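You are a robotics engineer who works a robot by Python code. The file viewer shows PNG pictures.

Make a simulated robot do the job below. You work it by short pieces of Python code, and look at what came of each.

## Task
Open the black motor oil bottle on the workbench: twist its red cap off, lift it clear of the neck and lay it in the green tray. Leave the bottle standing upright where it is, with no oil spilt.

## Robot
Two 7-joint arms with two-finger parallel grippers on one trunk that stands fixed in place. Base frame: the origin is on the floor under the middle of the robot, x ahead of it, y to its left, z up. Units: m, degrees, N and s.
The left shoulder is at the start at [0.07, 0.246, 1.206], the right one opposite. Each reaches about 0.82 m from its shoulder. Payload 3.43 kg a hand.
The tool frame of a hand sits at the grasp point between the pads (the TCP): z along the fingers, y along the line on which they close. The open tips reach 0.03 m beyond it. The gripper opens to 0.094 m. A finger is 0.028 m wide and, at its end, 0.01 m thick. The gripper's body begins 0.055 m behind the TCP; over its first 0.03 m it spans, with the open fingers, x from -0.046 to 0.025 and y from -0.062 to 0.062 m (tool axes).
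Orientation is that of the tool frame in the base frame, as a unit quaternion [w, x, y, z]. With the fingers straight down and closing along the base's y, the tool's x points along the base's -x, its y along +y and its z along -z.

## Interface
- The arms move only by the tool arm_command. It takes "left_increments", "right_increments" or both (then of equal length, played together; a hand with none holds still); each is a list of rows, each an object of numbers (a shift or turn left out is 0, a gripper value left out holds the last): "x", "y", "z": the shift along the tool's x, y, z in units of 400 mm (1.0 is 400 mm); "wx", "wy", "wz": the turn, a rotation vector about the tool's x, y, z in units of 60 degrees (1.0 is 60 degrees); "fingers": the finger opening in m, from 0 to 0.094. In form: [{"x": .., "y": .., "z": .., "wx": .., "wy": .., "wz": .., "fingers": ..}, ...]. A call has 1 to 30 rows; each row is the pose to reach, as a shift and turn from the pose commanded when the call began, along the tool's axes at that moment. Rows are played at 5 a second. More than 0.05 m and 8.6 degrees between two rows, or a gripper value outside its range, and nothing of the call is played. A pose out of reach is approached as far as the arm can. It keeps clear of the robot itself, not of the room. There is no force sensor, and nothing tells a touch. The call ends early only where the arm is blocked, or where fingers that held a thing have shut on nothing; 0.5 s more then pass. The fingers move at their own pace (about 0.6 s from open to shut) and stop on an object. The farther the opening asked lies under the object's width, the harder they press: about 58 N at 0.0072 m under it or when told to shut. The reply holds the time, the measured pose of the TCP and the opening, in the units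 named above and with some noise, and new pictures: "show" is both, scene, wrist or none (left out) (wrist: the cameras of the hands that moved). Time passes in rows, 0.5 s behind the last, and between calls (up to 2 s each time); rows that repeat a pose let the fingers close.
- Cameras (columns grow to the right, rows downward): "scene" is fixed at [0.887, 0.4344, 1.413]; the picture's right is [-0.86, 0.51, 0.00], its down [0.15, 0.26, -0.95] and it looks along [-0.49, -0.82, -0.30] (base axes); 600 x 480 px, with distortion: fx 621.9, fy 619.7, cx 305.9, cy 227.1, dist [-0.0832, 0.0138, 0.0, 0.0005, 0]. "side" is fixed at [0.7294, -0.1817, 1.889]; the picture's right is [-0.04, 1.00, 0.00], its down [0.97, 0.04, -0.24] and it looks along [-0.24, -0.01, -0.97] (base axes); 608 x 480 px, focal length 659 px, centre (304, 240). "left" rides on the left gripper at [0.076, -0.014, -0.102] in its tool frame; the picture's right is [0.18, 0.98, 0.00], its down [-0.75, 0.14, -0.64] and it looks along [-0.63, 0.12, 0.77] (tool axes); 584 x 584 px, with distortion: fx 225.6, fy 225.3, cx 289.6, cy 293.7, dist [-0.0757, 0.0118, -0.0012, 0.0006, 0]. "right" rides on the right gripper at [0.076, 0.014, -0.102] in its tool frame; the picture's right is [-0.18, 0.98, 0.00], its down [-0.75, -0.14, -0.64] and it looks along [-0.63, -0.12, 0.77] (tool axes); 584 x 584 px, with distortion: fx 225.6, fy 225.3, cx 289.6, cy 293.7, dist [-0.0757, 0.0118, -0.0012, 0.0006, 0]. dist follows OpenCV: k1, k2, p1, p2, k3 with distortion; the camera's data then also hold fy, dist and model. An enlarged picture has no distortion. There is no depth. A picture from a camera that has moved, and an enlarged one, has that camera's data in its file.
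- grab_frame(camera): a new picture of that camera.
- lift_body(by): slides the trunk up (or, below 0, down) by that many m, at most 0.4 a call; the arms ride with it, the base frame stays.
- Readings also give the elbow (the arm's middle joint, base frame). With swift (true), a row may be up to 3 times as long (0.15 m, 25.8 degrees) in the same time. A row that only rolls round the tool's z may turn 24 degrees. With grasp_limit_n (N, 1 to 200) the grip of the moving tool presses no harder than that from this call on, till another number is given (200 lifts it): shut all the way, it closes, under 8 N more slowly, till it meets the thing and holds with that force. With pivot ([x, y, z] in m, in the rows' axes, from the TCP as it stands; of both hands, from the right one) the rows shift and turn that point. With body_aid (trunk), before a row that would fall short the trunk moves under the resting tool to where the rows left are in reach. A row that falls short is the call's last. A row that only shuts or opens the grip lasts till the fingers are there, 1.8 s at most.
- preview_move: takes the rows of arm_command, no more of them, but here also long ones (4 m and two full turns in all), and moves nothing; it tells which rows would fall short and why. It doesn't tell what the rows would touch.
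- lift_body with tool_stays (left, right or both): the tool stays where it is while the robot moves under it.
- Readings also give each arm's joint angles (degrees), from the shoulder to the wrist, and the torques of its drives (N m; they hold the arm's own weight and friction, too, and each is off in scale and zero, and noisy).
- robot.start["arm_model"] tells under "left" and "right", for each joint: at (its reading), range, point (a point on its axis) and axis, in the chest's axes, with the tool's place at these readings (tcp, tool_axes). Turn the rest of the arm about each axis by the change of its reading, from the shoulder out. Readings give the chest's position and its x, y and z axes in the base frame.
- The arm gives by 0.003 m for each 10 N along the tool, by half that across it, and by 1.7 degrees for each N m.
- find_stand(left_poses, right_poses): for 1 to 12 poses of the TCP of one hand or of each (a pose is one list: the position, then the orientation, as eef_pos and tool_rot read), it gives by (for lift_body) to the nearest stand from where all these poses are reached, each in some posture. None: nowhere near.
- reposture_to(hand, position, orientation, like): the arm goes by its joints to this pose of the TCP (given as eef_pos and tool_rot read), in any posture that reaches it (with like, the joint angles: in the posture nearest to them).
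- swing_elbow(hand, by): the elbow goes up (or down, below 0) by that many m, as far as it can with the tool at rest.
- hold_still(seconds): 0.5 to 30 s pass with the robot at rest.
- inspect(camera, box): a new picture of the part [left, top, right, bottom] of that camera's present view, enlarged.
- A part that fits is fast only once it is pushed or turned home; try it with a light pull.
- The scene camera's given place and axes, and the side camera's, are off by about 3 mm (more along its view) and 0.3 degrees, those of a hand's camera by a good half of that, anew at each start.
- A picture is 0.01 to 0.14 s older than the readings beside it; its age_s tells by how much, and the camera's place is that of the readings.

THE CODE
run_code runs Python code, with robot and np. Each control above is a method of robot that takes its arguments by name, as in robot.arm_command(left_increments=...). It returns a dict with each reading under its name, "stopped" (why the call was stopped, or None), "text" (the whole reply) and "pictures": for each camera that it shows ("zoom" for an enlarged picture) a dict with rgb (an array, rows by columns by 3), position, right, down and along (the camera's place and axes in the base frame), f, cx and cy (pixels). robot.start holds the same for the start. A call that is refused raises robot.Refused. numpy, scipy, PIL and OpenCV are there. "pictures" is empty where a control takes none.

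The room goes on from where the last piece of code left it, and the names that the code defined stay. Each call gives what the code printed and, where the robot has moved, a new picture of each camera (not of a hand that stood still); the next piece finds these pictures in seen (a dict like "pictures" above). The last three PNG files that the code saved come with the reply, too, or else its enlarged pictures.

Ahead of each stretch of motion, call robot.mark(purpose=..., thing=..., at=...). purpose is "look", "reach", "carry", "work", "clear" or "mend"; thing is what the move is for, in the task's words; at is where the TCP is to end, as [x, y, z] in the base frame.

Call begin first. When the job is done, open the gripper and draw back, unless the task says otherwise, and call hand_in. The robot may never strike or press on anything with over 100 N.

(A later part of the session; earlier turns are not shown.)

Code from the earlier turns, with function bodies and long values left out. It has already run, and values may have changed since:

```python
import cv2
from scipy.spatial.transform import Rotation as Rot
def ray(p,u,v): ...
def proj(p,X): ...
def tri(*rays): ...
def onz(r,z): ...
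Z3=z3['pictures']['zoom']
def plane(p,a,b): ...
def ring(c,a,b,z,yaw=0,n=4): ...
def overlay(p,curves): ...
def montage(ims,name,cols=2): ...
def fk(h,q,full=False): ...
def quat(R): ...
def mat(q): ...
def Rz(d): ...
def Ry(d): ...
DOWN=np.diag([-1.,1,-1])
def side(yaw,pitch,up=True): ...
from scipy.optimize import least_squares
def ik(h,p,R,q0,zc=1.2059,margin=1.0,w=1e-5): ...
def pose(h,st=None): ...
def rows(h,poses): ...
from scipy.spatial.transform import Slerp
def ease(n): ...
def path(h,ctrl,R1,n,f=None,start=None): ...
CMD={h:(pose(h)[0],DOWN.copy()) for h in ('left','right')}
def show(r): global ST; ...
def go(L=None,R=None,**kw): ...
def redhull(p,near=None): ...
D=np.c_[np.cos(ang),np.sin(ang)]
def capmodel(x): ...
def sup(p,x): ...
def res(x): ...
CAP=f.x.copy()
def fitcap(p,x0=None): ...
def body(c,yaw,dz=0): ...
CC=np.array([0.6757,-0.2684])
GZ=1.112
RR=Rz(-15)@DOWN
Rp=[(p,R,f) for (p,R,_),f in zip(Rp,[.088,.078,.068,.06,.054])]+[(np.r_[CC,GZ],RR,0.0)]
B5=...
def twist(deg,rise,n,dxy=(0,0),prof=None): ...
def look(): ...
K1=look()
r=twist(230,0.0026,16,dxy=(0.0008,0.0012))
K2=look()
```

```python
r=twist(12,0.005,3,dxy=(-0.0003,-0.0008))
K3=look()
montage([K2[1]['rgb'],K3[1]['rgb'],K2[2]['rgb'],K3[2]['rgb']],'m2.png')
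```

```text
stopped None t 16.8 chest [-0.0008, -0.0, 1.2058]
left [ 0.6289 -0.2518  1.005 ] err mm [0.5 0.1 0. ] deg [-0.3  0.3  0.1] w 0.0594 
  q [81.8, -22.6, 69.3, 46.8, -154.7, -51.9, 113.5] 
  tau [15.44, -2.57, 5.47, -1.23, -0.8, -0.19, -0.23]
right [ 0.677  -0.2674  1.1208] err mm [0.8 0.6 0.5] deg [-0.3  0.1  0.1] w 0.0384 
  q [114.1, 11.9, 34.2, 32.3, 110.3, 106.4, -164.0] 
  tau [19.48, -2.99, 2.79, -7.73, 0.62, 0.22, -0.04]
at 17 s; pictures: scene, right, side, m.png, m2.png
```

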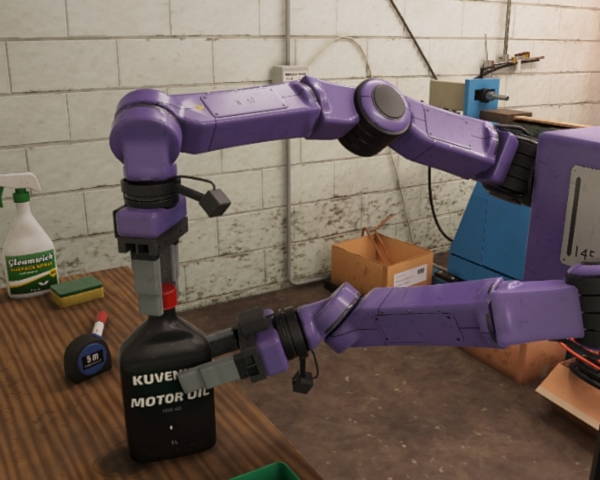

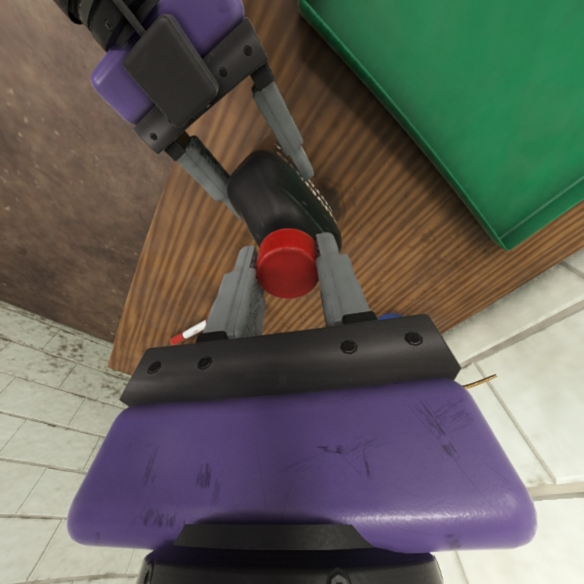

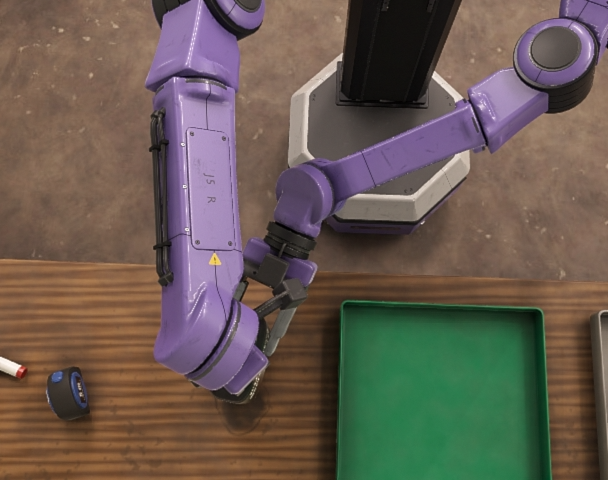

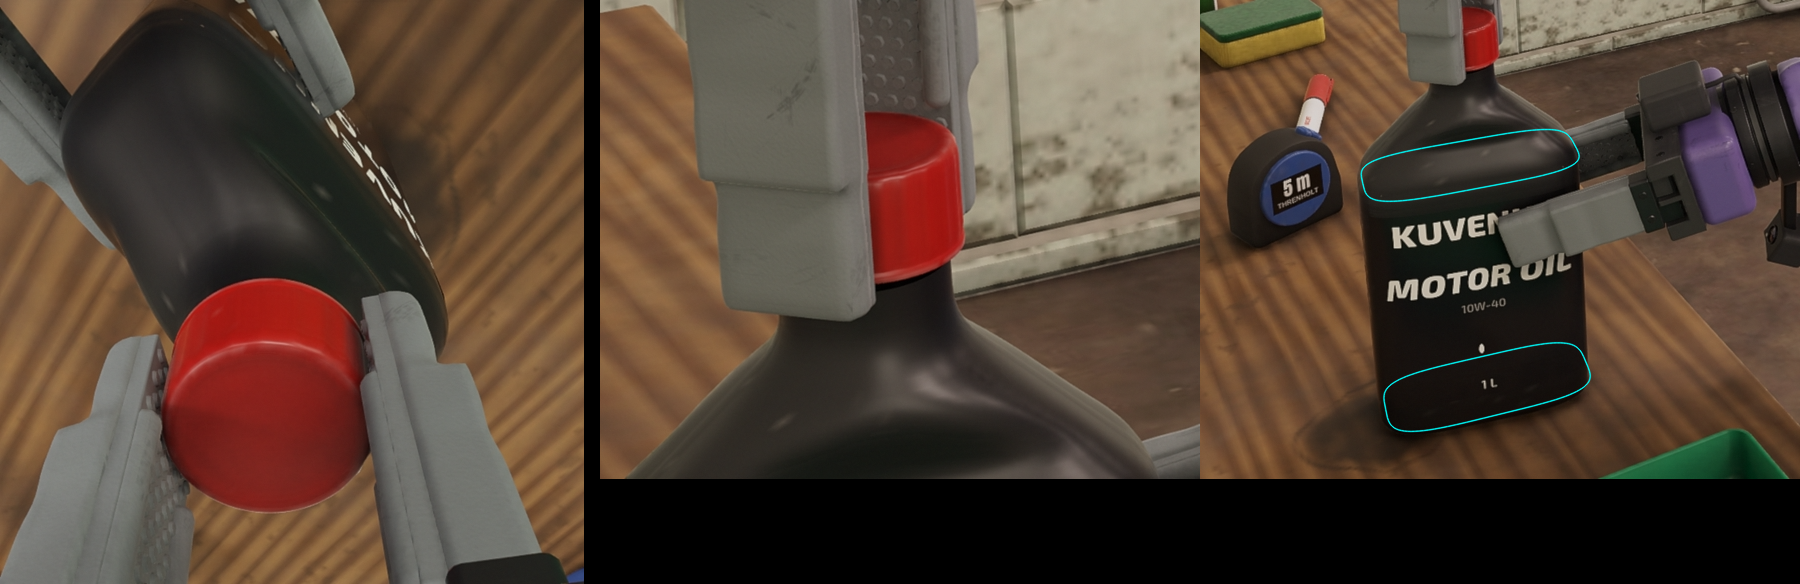

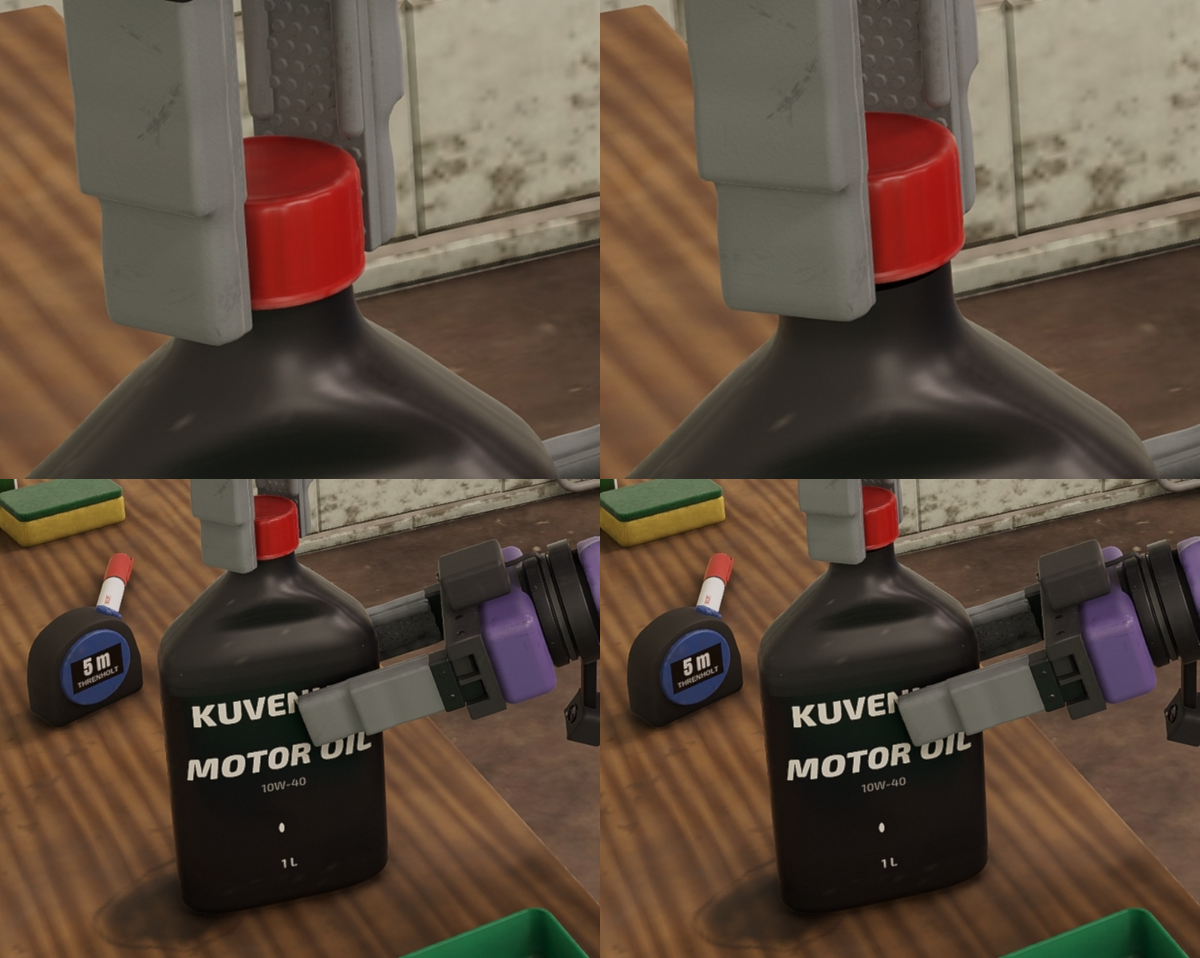

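```python
p0,RR=CMD['right']
TOP=np.r_[p0[:2]-[.0005,.0003],1.152]
robot.mark(purpose='carry',thing='red cap',at=[float(x) for x in TOP])
r=go(R=path('right',[TOP],RR,5))
K4=look()
# plan only
LEND=np.array([0.50,0.14,1.06]); RLE=side(-40,16,False)
def plan():
    g,Rl=CMD['left']
    Lp=[(g,Rl,f) for f in (.061,.068,.082,.094)]+path('left',[g-0.10*Rl[:,2],g-0.20*Rl[:,2],[0.47,-0.05,1.06],LEND],RLE,16,f=.094)
    Rp=path('right',[[0.64,-0.12,1.165],[0.645,-0.055,1.12],[0.645,-0.055,0.945]],RR,16)
    n=26
    return Lp+[Lp[-1]]*(n-len(Lp)), [(CMD['right'][0],RR,None)]*(n-len(Rp))+Rp
Lp,Rp=plan()
for a,b in zip(Lp,Rp): print(a[0].round(3),b[0].round(3))
print(max(np.linalg.norm(np.diff([a[0] for a in Lp],axis=0),axis=1)),max(np.linalg.norm(np.diff([a[0] for a in Rp],axis=0),axis=1)))
print(robot.preview_move(left_increments=rows('left',Lp),right_increments=rows('right',Rp))['text'])
```

```text
stopped stopped in row 5 (right hand): the held thing left the tool; the commanded pose is now the measured one t 18.4 chest [-0.0006, 0.0001, 1.2058]
left [ 0.6282 -0.253   1.0054] err mm [-0.2 -1.1  0.4] deg [-0.1  0.3 -0.1] w 0.0594 
  q [81.8, -22.6, 69.2, 46.8, -154.7, -51.8, 113.3] 
  tau [14.79, -0.72, 4.82, -1.95, -0.57, -0.35, -0.19]
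right [ 0.6745 -0.2683  1.1517] err mm [-1.2  0.  -0.3] deg [-0.2  0.1 -0.2] w 0.0 
  q [115.3, 10.4, 33.3, 28.1, 109.0, 112.5, -168.3] 
  tau [19.68, 0.05, 1.97, -7.54, 0.16, -0.14, -0.01]
[ 0.628 -0.252  1.005] [ 0.676 -0.268  1.152]
[ 0.628 -0.252  1.005] [ 0.676 -0.268  1.152]
[ 0.628 -0.252  1.005] [ 0.676 -0.268  1.152]
[ 0.628 -0.252  1.005] [ 0.676 -0.268  1.152]
[ 0.624 -0.25   1.006] [ 0.676 -0.268  1.152]
[ 0.613 -0.245  1.01 ] [ 0.676 -0.268  1.152]
[ 0.596 -0.238  1.015] [ 0.676 -0.268  1.152]
[ 0.575 -0.227  1.022] [ 0.676 -0.268  1.152]
[ 0.551 -0.213  1.029] [ 0.676 -0.268  1.152]
[ 0.528 -0.194  1.037] [ 0.676 -0.268  1.152]
[ 0.508 -0.17   1.044] [ 0.675 -0.263  1.152]
[ 0.492 -0.139  1.05 ] [ 0.671 -0.25   1.153]
[ 0.483 -0.103  1.054] [ 0.667 -0.229  1.154]
[ 0.479 -0.06   1.057] [ 0.662 -0.205  1.154]
[ 0.48  -0.015  1.059] [ 0.657 -0.178  1.151]
[0.484 0.031 1.06 ] [ 0.653 -0.152  1.145]
[0.49  0.073 1.06 ] [ 0.649 -0.127  1.134]
[0.495 0.108 1.06 ] [ 0.647 -0.106  1.119]
[0.499 0.132 1.06 ] [ 0.646 -0.088  1.099]
[0.5  0.14 1.06] [ 0.645 -0.075  1.074]
[0.5  0.14 1.06] [ 0.645 -0.066  1.047]
[0.5  0.14 1.06] [ 0.645 -0.06   1.018]
[0.5  0.14 1.06] [ 0.645 -0.057  0.99 ]
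[0.5  0.14 1.06] [ 0.645 -0.055  0.967]
[0.5  0.14 1.06] [ 0.645 -0.055  0.951]
[0.5  0.14 1.06] [ 0.645 -0.055  0.945]
0.04593708046652475 0.029493304741697982
every row is in reach
at 18 s; pictures: scene, right, side, m.png
```

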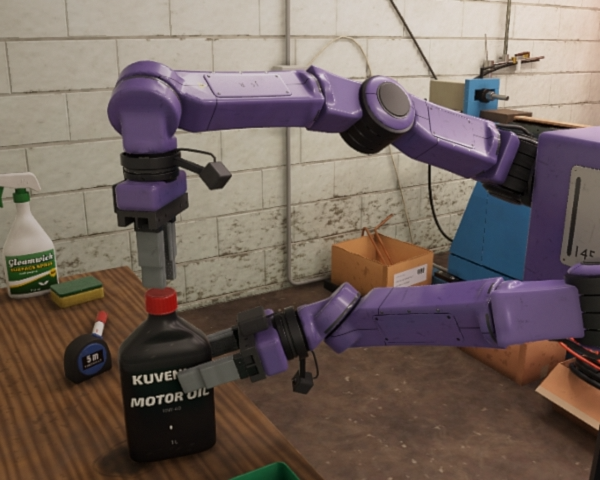

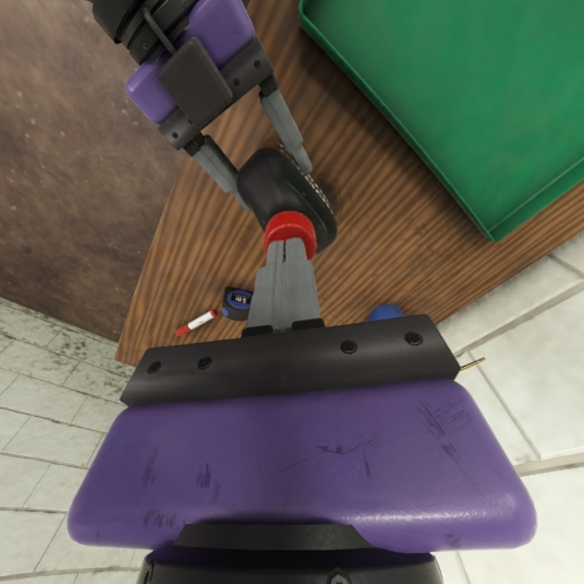

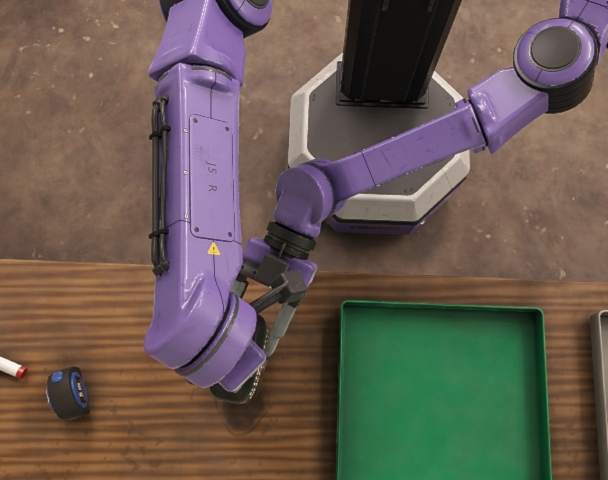

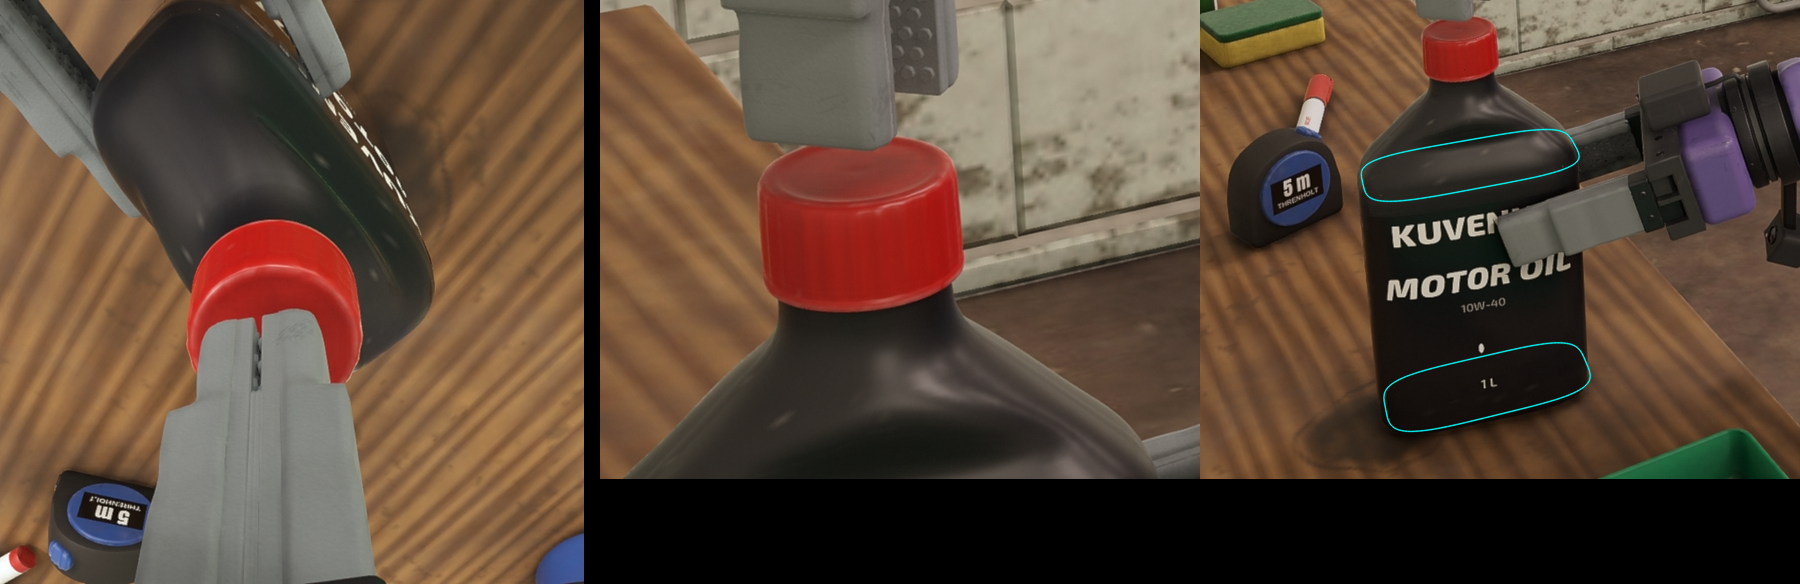

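```python
print(r['text'])
def shift(a,b,box):
    l,t,rr,bb=box
    A=cv2.cvtColor(a['rgb'],cv2.COLOR_RGB2GRAY).astype(np.float32)[t:bb,l:rr];B=cv2.cvtColor(b['rgb'],cv2.COLOR_RGB2GRAY).astype(np.float32)[t:bb,l:rr]
    W=np.eye(2,3,dtype=np.float32); cv2.findTransformECC(A,B,W,cv2.MOTION_TRANSLATION); return W[:,2].round(2)
for nm,(a,b) in dict(k12=(K1,K2),k23=(K2,K3),k34=(K3,K4)).items():
    print(nm,'label',shift(a[2],b[2],(185,215,285,310)),'1L',shift(a[2],b[2],(265,335,310,400)),'lefthand',shift(a[2],b[2],(430,70,560,230)))
E1=robot.inspect(camera='right',box=[235,180,345,290])['pictures']['zoom']
E2=robot.inspect(camera='scene',box=[120,265,215,341])['pictures']['zoom']
montage([K3[1]['rgb'][200:400,150:400].repeat(2,0).repeat(2,1),E1['rgb'],E2['rgb']],'m.png',3)
```

```text
clock: 18.4
left_eef_pos: [0.6282, -0.253, 1.0054]
left_tool_rot: [0.588, 0.159, 0.784, -0.122]
left_width: 0.0594
left_joint angles: [81.8, -22.6, 69.2, 46.8, -154.7, -51.8, 113.3]
left_joint torques: [14.79, -0.72, 4.82, -1.95, -0.57, -0.35, -0.19]
left_elbow: [0.3242, 0.1103, 1.1616]
right_eef_pos: [0.6745, -0.2683, 1.1517]
right_tool_rot: [0.0, 0.368, 0.93, -0.002]
right_width: 0.0
right_joint angles: [115.3, 10.4, 33.3, 28.1, 109.0, 112.5, -168.3]
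right_joint torques: [19.68, 0.05, 1.97, -7.54, 0.16, -0.14, -0.01]
right_elbow: [0.3416, -0.2838, 1.3081]
right joints allow a turn about the tool's z of: [340.0, 0.0]
trunk travel left (down, up): [-0.786, 0.054]
chest position: [-0.0006, 0.0001, 1.2058]
chest axes: [[1.0, 0.0, -0.0001], [0.0, 1.0, 0.0001], [0.0001, -0.0001, 1.0]]
stopped in row 5 (right hand): the held thing left the tool; the commanded pose is now the measured one
k12 label [-2.54  0.43] 1L [-3.85 -0.12] lefthand [0.16 0.95]
k23 label [-0.1  -0.05] 1L [-0.08 -0.03] lefthand [-0.08  0.08]
k34 label [-0.42 -0.71] 1L [-0.36 -0.37] lefthand [-0.39 -0.16]
at 18 s; pictures: m.png
```

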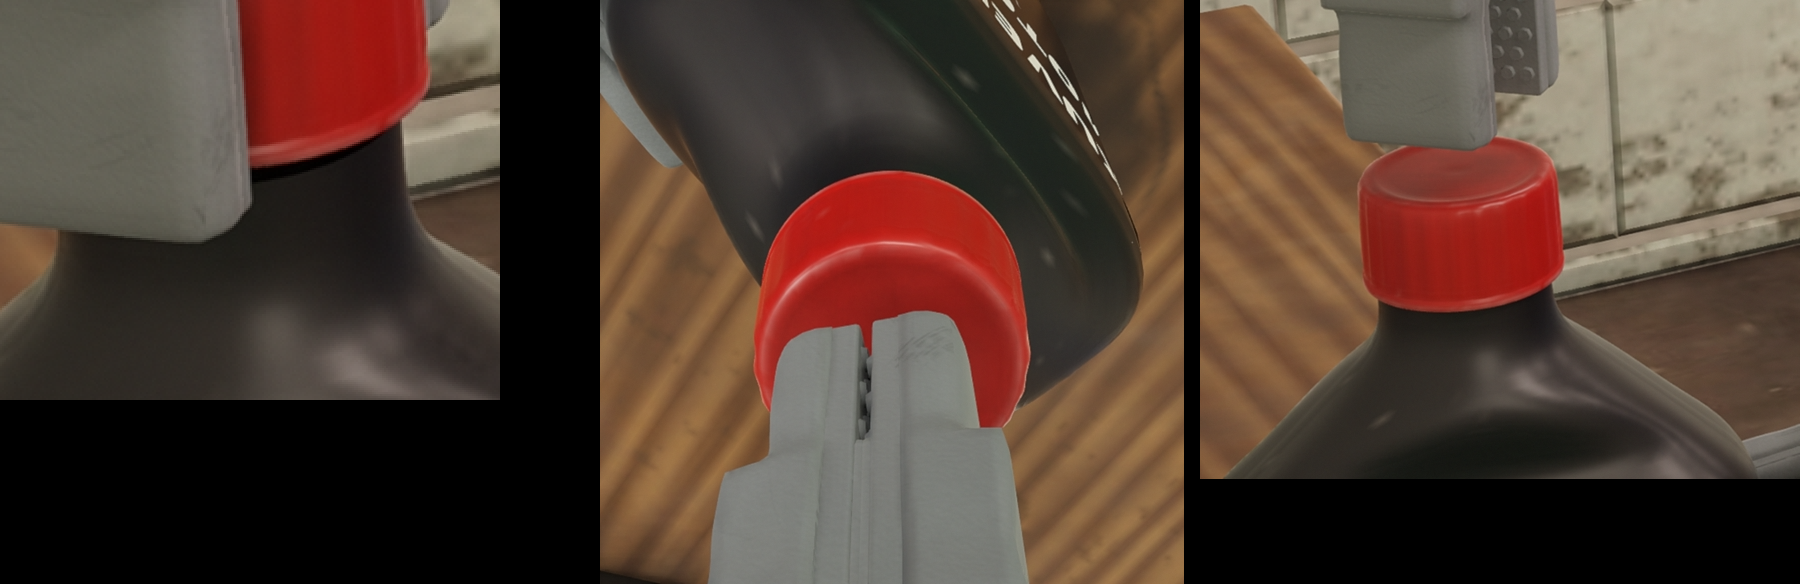

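```python
hE1=(redhull(E1)@D.T).max(0); hE2=(redhull(E2)@D.T).max(0)
off=CAP[5:7]*1e3*E2['f']/Z3['f']
def res(y):
    x=np.r_[y[:2],CAP[2]+y[2],CAP[3]+y[2],CAP[4]]
    a=((sup(E1,x)-hE1)/E1['f']*.17)[D[:,1]<0.1]
    b=((sup(E2,x)+D@off-hE2)/E2['f']*.77)[D[:,1]>-0.3]
    return np.r_[a,b]*1e3
f=least_squares(res,[*CC,.003],x_scale=1e-3); print(f.x.round(4),np.std(f.fun))
print(pose('right')[0], np.array(E1['position'])-pose('right')[1]@[.076,.014,-.102])
CC2=f.x.copy()
```

```text
[ 0.6763 -0.2688  0.003 ] 0.4382976457447553
[ 0.6745 -0.2683  1.1517] [ 0.67449263 -0.266692    1.15256471]
at 18 s; pictures: none, as the robot has not moved
```

```python
CMD['right']=(np.array([0.6750,-0.2678,1.152]),pose('right')[1])
RR=Rz(-135)@DOWN
GP=np.array([0.6763,-0.2690,1.1135])
rot=path('right',[GP],RR,9)
p0=CMD['right'][0]
tt=np.r_[0,0,0,ease(6)]
Rp=[(p0+(GP-p0)*t,R,0.062) for t,(p,R,_) in zip(tt,rot)]
# rolls combined with shifts must stay under 8.6 deg a row
n=13; e=np.cumsum([.6]+[1]*(n-2)+[.5]); e/=e[-1]
sl=Slerp([0,1],Rot.from_matrix([CMD['right'][1],RR]))
tt=np.r_[0,0,0,ease(n-3)]
Rp=[(p0+(GP-p0)*t,sl(min(a,1)).as_matrix(),0.062) for t,a in zip(tt,e)]+[(GP,RR,0.0)]
robot.mark(purpose='mend',thing='red cap',at=[float(x) for x in GP])
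r=go(R=Rp,grasp_limit_n=200)
K5=look()
```

```text
stopped None t 22.6 chest [-0.0007, 0.0003, 1.2058]
left [ 0.6284 -0.2531  1.0054] err mm [-0.  -1.2  0.4] deg [-0.1  0.1 -0.4] w 0.0587 
  q [81.9, -22.7, 69.0, 46.7, -154.9, -51.5, 113.3] 
  tau [15.18, -0.86, 5.6, -2.16, -0.26, -0.21, 0.1]
right [ 0.6756 -0.2684  1.1127] err mm [-0.7  0.6 -0.8] deg [ 0.7 -0.1  0.2] w 0.0382 
  q [114.6, 13.0, 33.9, 34.8, 112.0, 103.9, -70.6] 
  tau [19.27, 0.52, 1.57, -8.05, -0.27, -0.17, -0.06]
at 23 s; pictures: scene, right, side, m.png
```

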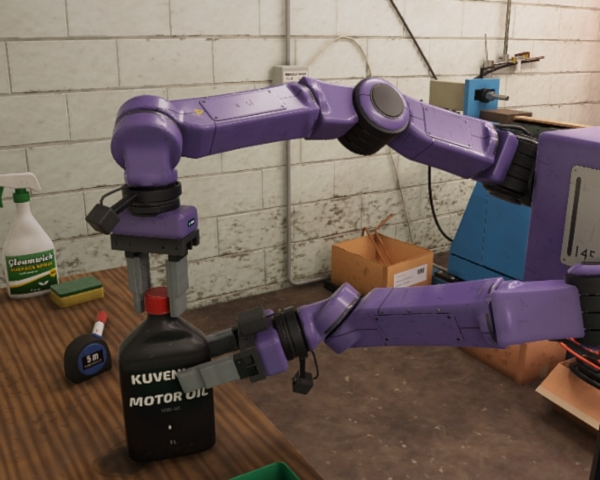

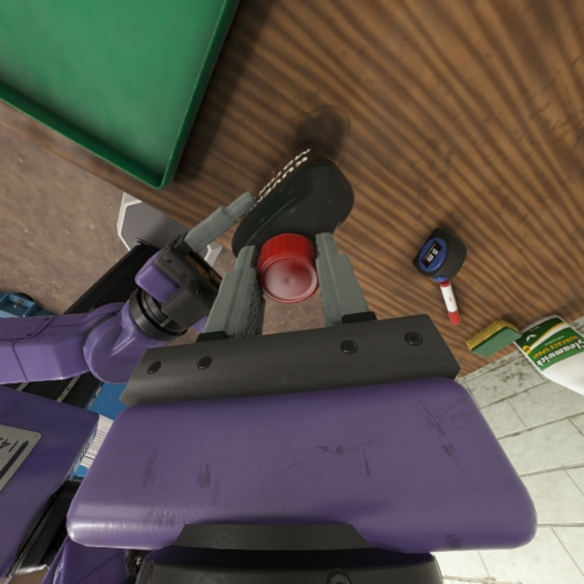

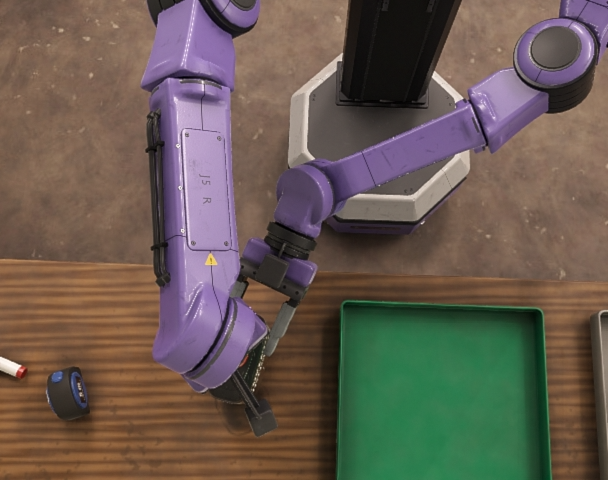

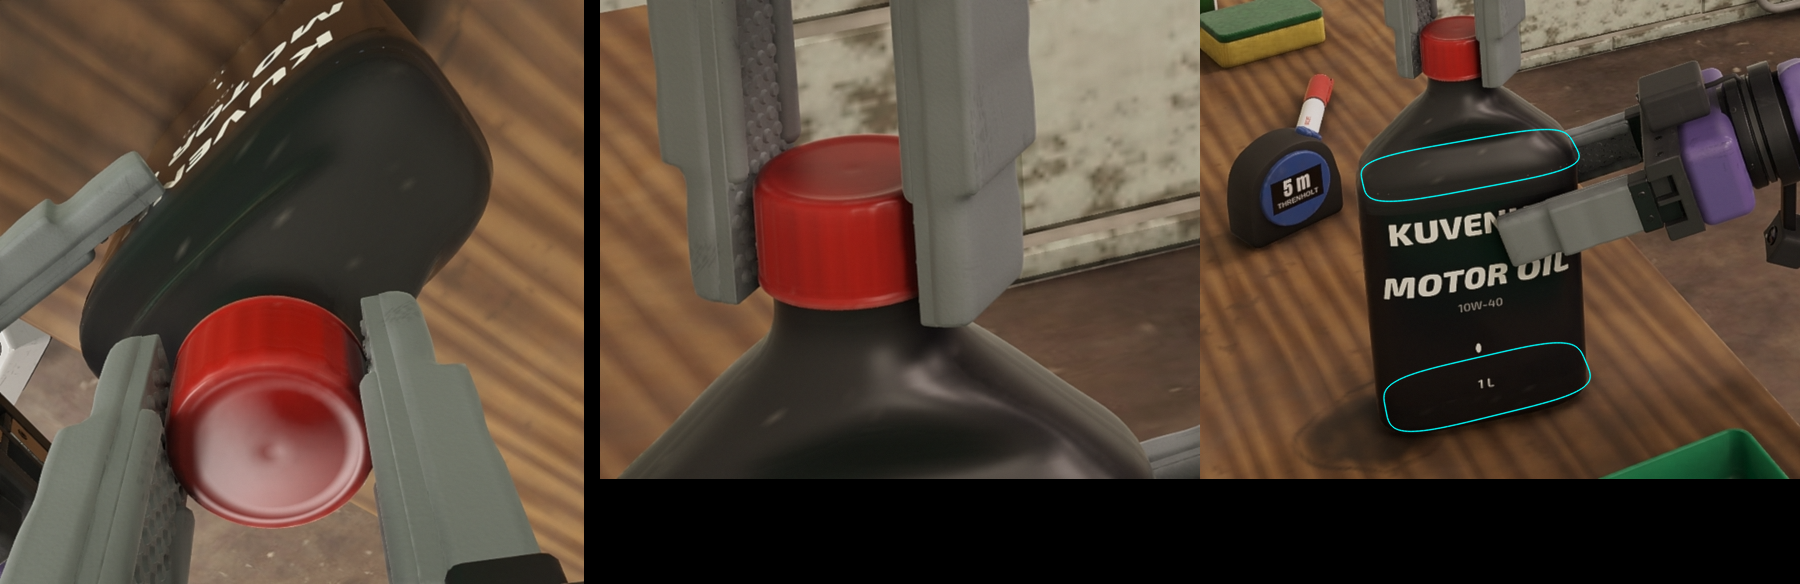

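```python
p0,R0=CMD['right']
n=9
a=np.r_[ease(8),1]*40; t=np.r_[0,0.02,0.04+0.96*ease(7)]
Rp=[(p0+np.array([0,0.0006,0.012])*tt,Rz(aa)@R0,0.0) for aa,tt in zip(a,t)]
robot.mark(purpose='carry',thing='red cap',at=[0.676,-0.268,1.152])
r=go(R=Rp)
K6=look()
print(shift(K5[2],K6[2],(185,215,285,310)))
```

```text
stopped None t 24.8 chest [-0.0007, -0.0002, 1.2055]
left [ 0.6261 -0.2538  1.0073] err mm [-2.3 -1.9  2.3] deg [-0.2  0.3 -0.2] w 0.0593 
  q [81.9, -22.6, 69.2, 47.4, -154.8, -52.2, 113.7] 
  tau [15.17, 1.53, 5.63, -4.26, -0.48, -0.61, 0.11]
right [ 0.6758 -0.2688  1.1248] err mm [-0.5 -0.4 -0.7] deg [ 0.2 -0.   0.1] w 0.0383 
  q [114.6, 11.6, 32.7, 32.1, 112.0, 106.6, -112.6] 
  tau [19.91, 0.35, 2.2, -7.57, 0.14, 0.56, -0.03]
[6.19 3.3 ]
at 25 s; pictures: scene, right, side, m.png
```

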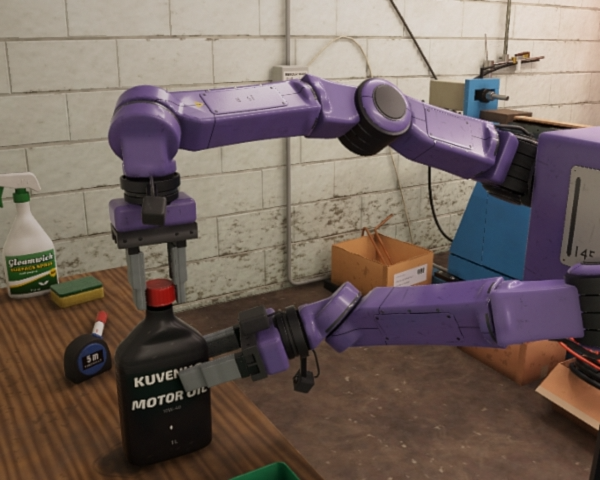

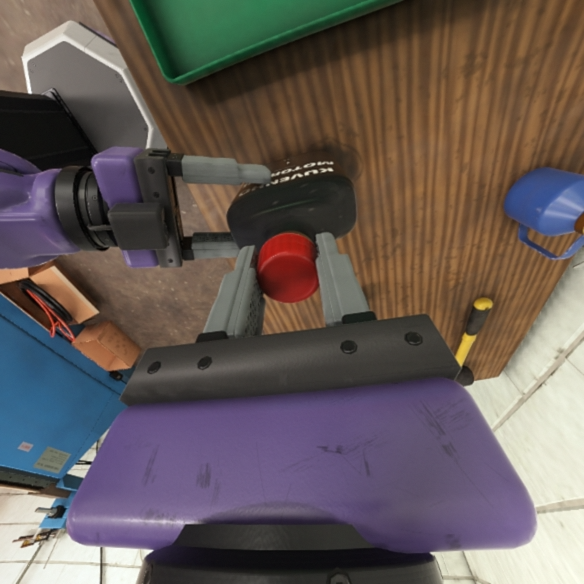

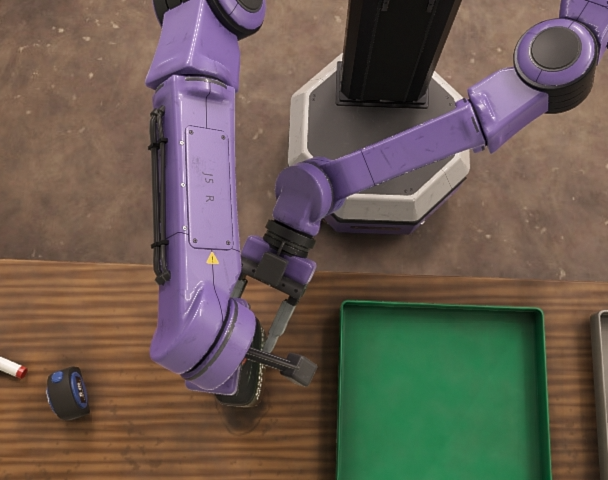

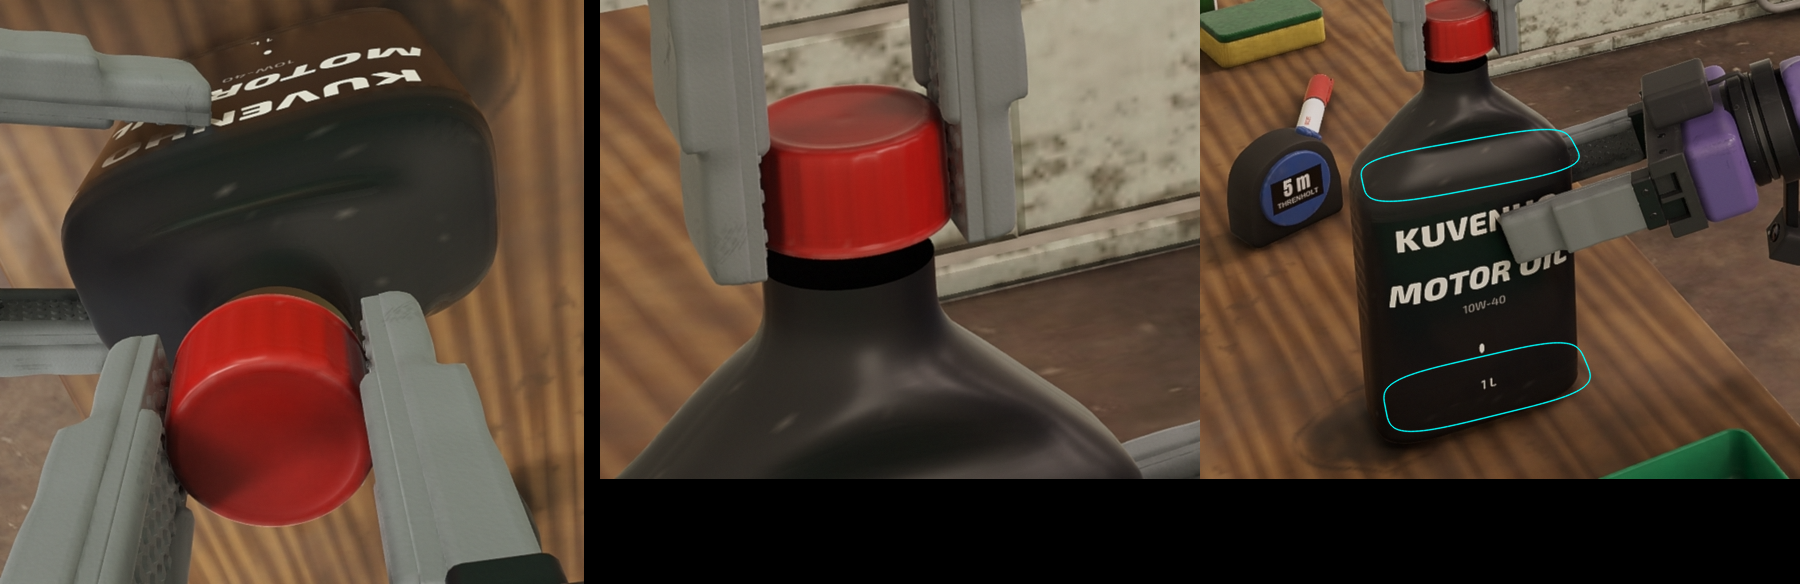

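```python
F1=robot.inspect(camera='left',box=[140,0,480,340])['pictures']['zoom']
c=np.array([0.6805,-0.2665])
cur=body(c,-3,-.002)+[ring(c,.0175,.0175,1.093,n=2)]
montage([overlay(F1,cur),overlay(K6[0],cur),overlay(K6[2],body(c,-3,-.003))],'m.png',3)
RR=CMD['right'][1]
def plan():
    g,Rl=CMD['left']
    Lp=[(g,Rl,f) for f in (.060,.066,.080,.094)]+path('left',[g-0.10*Rl[:,2],g-0.20*Rl[:,2],[0.47,-0.05,1.06],LEND],RLE,16,f=.094)
    p0=CMD['right'][0]
    Rp=path('right',[p0+[0,0,.035],p0+[-.005,0,.05],[0.64,-0.10,1.17],[0.645,-0.055,1.12],[0.645,-0.055,0.945]],RR,24,f=0.0)
    n=24
    return Lp+[Lp[-1]]*(n-len(Lp)), Rp
Lp,Rp=plan()
for a,b in zip(Lp,Rp): print(a[0].round(3),b[0].round(3))
print(robot.preview_move(left_increments=rows('left',Lp),right_increments=rows('right',Rp))['text'])
```

```text
[ 0.628 -0.252  1.005] [ 0.676 -0.268  1.126]
[ 0.628 -0.252  1.005] [ 0.676 -0.268  1.129]
[ 0.628 -0.252  1.005] [ 0.676 -0.268  1.133]
[ 0.628 -0.252  1.005] [ 0.676 -0.268  1.137]
[ 0.624 -0.25   1.006] [ 0.675 -0.266  1.143]
[ 0.613 -0.245  1.01 ] [ 0.674 -0.263  1.148]
[ 0.596 -0.238  1.015] [ 0.673 -0.258  1.153]
[ 0.575 -0.227  1.022] [ 0.671 -0.248  1.157]
[ 0.551 -0.213  1.029] [ 0.668 -0.235  1.159]
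[ 0.528 -0.194  1.037] [ 0.665 -0.219  1.16 ]
[ 0.508 -0.17   1.044] [ 0.661 -0.198  1.159]
[ 0.492 -0.139  1.05 ] [ 0.658 -0.176  1.154]
[ 0.483 -0.103  1.054] [ 0.654 -0.152  1.146]
[ 0.479 -0.06   1.057] [ 0.651 -0.13   1.135]
[ 0.48  -0.015  1.059] [ 0.648 -0.109  1.119]
[0.484 0.031 1.06 ] [ 0.647 -0.092  1.101]
[0.49  0.073 1.06 ] [ 0.646 -0.078  1.079]
[0.495 0.108 1.06 ] [ 0.645 -0.068  1.054]
[0.499 0.132 1.06 ] [ 0.645 -0.061  1.028]
[0.5  0.14 1.06] [ 0.645 -0.058  1.003]
[0.5  0.14 1.06] [ 0.645 -0.056  0.98 ]
[0.5  0.14 1.06] [ 0.645 -0.055  0.962]
[0.5  0.14 1.06] [ 0.645 -0.055  0.949]
[0.5  0.14 1.06] [ 0.645 -0.055  0.945]
every row is in reach
at 25 s; pictures: scene, side, m.png
```

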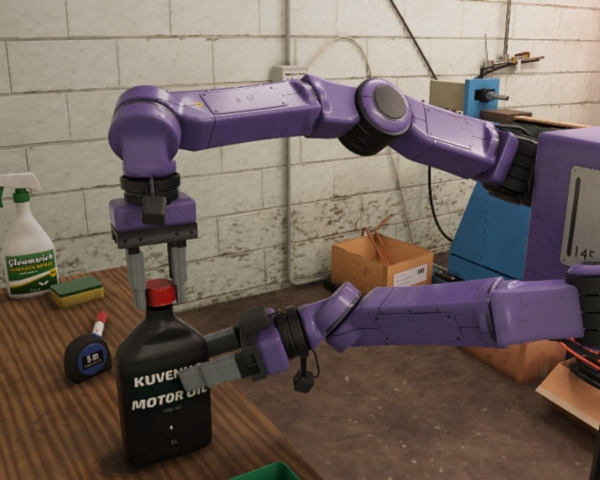

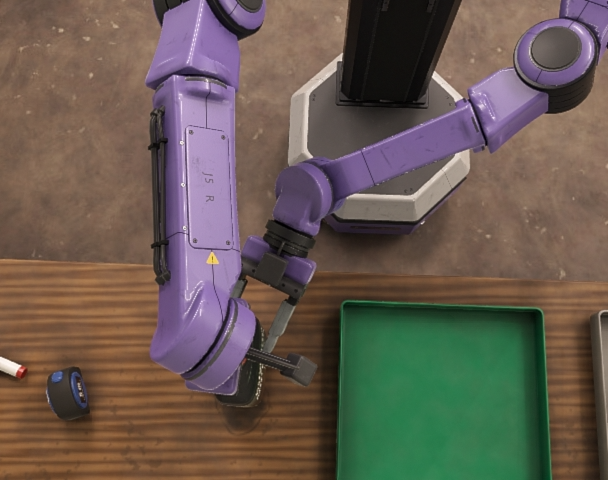

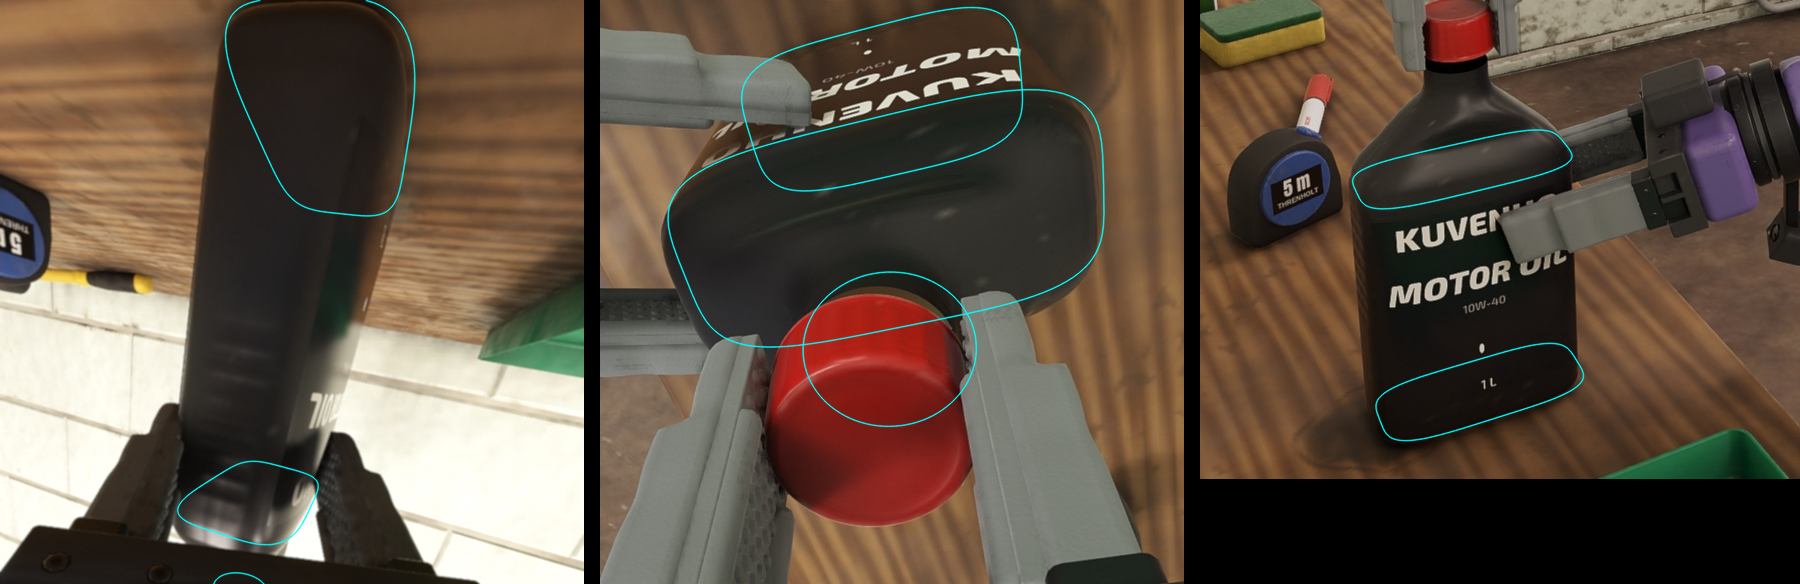

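```python
robot.mark(purpose='carry',thing='red cap',at=[0.645,-0.055,0.915])
r=go(L=Lp,R=Rp)
T1=robot.inspect(camera='right',box=[60,60,520,400])['pictures']['zoom']
```

```text
stopped None t 30.2 chest [-0.0005, 0.0005, 1.2059]
left [0.5015 0.1402 1.0602] err mm [1.5 0.2 0.2] deg [-0.2  0.   0.2] w 0.0939 
  q [63.0, 76.1, 99.5, 133.0, -163.2, -21.8, 71.9] 
  tau [8.25, 3.18, 7.75, 0.94, -0.23, 0.34, 0.05]
right [ 0.642  -0.0549  0.9464] err mm [-3.   0.1  1.4] deg [0.1 0.1 0.1] w 0.0383 
  q [100.0, -5.0, 40.1, 39.7, 114.9, 82.0, -77.9] 
  tau [19.22, 2.19, 2.89, -6.84, 0.1, -0.13, -0.01]
at 30 s; pictures: scene, right, left, side, 173_zoom.png
```

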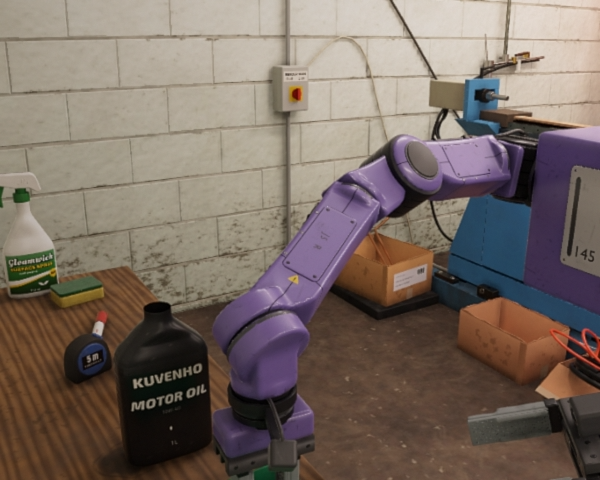

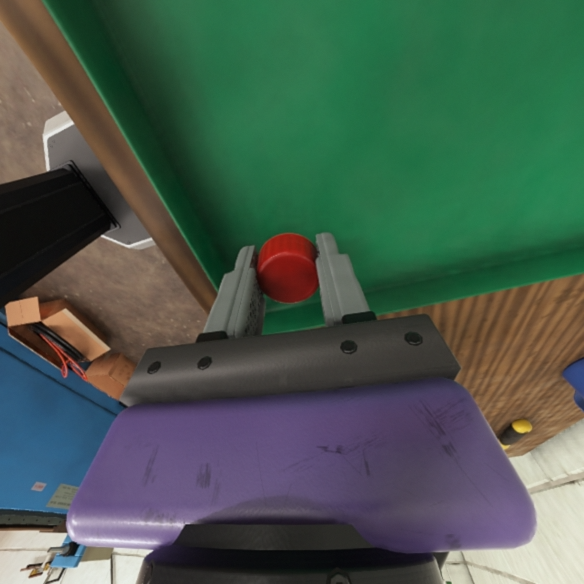

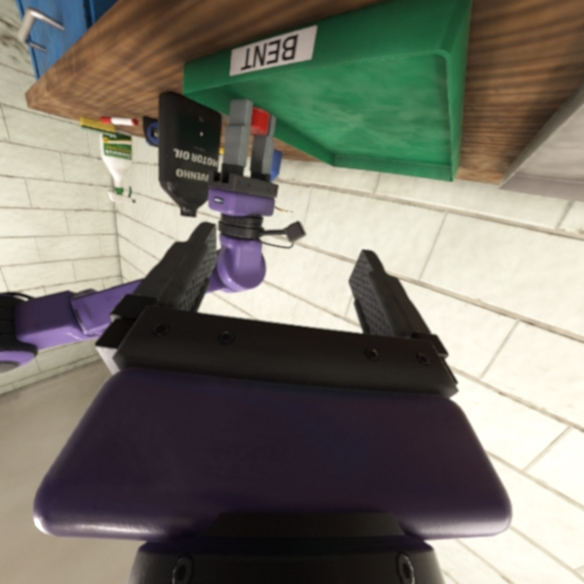

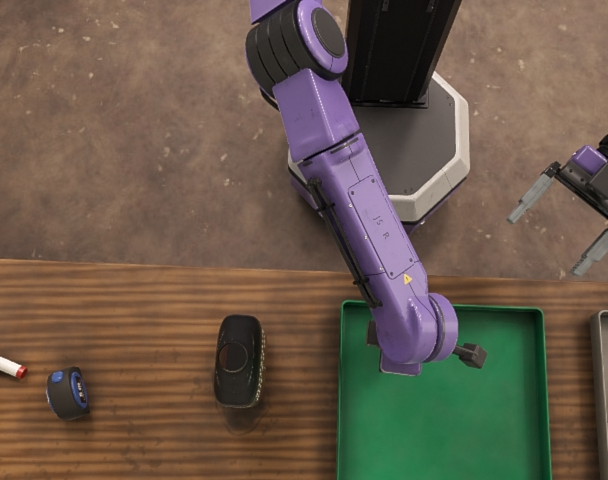

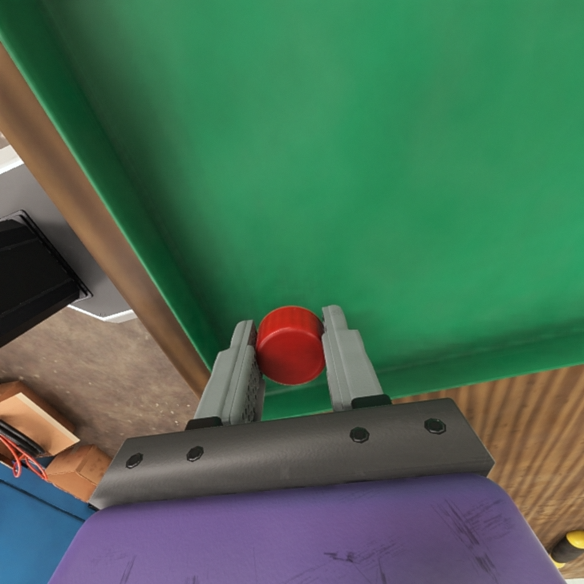

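```python
T2=robot.inspect(camera='left',box=[150,20,330,200])['pictures']['zoom']
T3=robot.inspect(camera='left',box=[300,20,480,200])['pictures']['zoom']
def rect(x0,x1,y0,y1,z):
    P=np.array([[x0,y0],[x1,y0],[x1,y1],[x0,y1],[x0,y0]])
    Q=np.vstack([np.linspace(P[i],P[i+1],30) for i in range(4)]); return np.c_[Q,np.full(len(Q),z)]
cur=[rect(.581,1.018,-.130,.166,.914),rect(.581,1.018,-.130,.166,.879)]
montage([T2['rgb'],T3['rgb'],overlay(T2,cur),overlay(T3,cur)],'m.png')
```

```text
at 30 s; pictures: m.png
```

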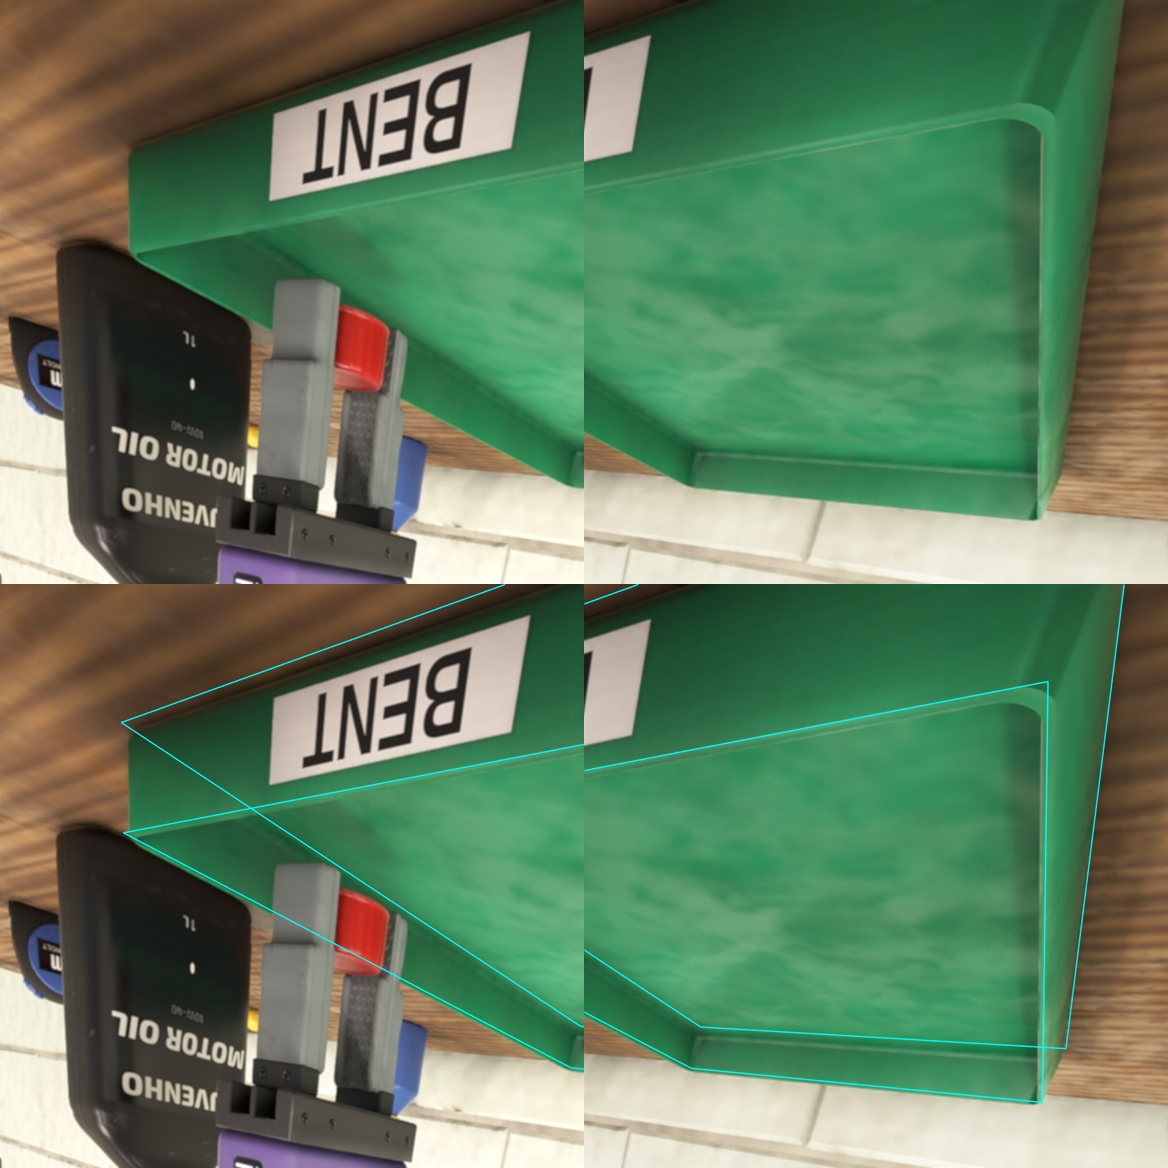

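```python
PL=np.array([0.647,-0.055,0.9155])
robot.mark(purpose='carry',thing='red cap',at=[float(x) for x in PL])
r=go(R=path('right',[PL],RR,4,f=0.0))
if r and not r['stopped']:
    UP=np.array([0.56,-0.075,1.09])
    robot.mark(purpose='clear',thing='red cap',at=[float(x) for x in UP])
    Rp=path('right',[PL+[0,0,.07],PL+[0,0,.13],UP],RR,10)
    Rp=[(PL,RR,.044),(PL,RR,.056)]+[(p,R,.056 if p[2]<0.98 else .094) for p,R,_ in Rp]
    r=go(R=Rp)
    a=robot.inspect(camera='scene',box=[90,280,270,480])['pictures']['zoom']
    b=robot.inspect(camera='left',box=[150,20,330,200])['pictures']['zoom']
    c=robot.inspect(camera='side',box=[190,270,450,475])['pictures']['zoom']
    montage([a['rgb'],b['rgb'][::-1,::-1],c['rgb']],'m.png',3)
```

```text
stopped None t 31.4 chest [-0.0005, 0.0003, 1.2059]
left [0.5016 0.1402 1.0599] err mm [ 1.6  0.2 -0.1] deg [-0.2  0.   0.2] w 0.0939 
  q [63.0, 76.1, 99.5, 132.9, -163.3, -21.7, 71.9] 
  tau [8.56, 3.93, 7.83, 1.13, -0.23, 0.33, 0.04]
right [ 0.6458 -0.0549  0.9145] err mm [-1.2  0.1 -1. ] deg [0.1 0.1 0.1] w 0.0383 
  q [94.6, -6.9, 39.9, 33.8, 114.2, 81.4, -79.2] 
  tau [19.4, 1.35, 2.45, -6.88, 0.12, -0.12, 0.0]
stopped None t 34.7 chest [-0.0008, 0.0003, 1.2057]
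left [0.5014 0.1402 1.06  ] err mm [1.4 0.2 0. ] deg [-0.1  0.1  0. ] w 0.0939 
  q [63.0, 76.1, 99.5, 132.9, -163.2, -21.7, 71.8] 
  tau [9.35, 3.65, 7.61, 1.22, -0.14, 0.23, 0.05]
right [ 0.5587 -0.0736  1.0905] err mm [-1.3  1.4  0.5] deg [ 0.2 -0.1  0.1] w 0.0941 
  q [130.3, 8.9, 42.2, 77.8, 117.8, 82.0, -67.4] 
  tau [15.82, 2.56, 4.15, -7.85, 0.15, -0.03, -0.04]
at 35 s; pictures: scene, right, side, m.png
```

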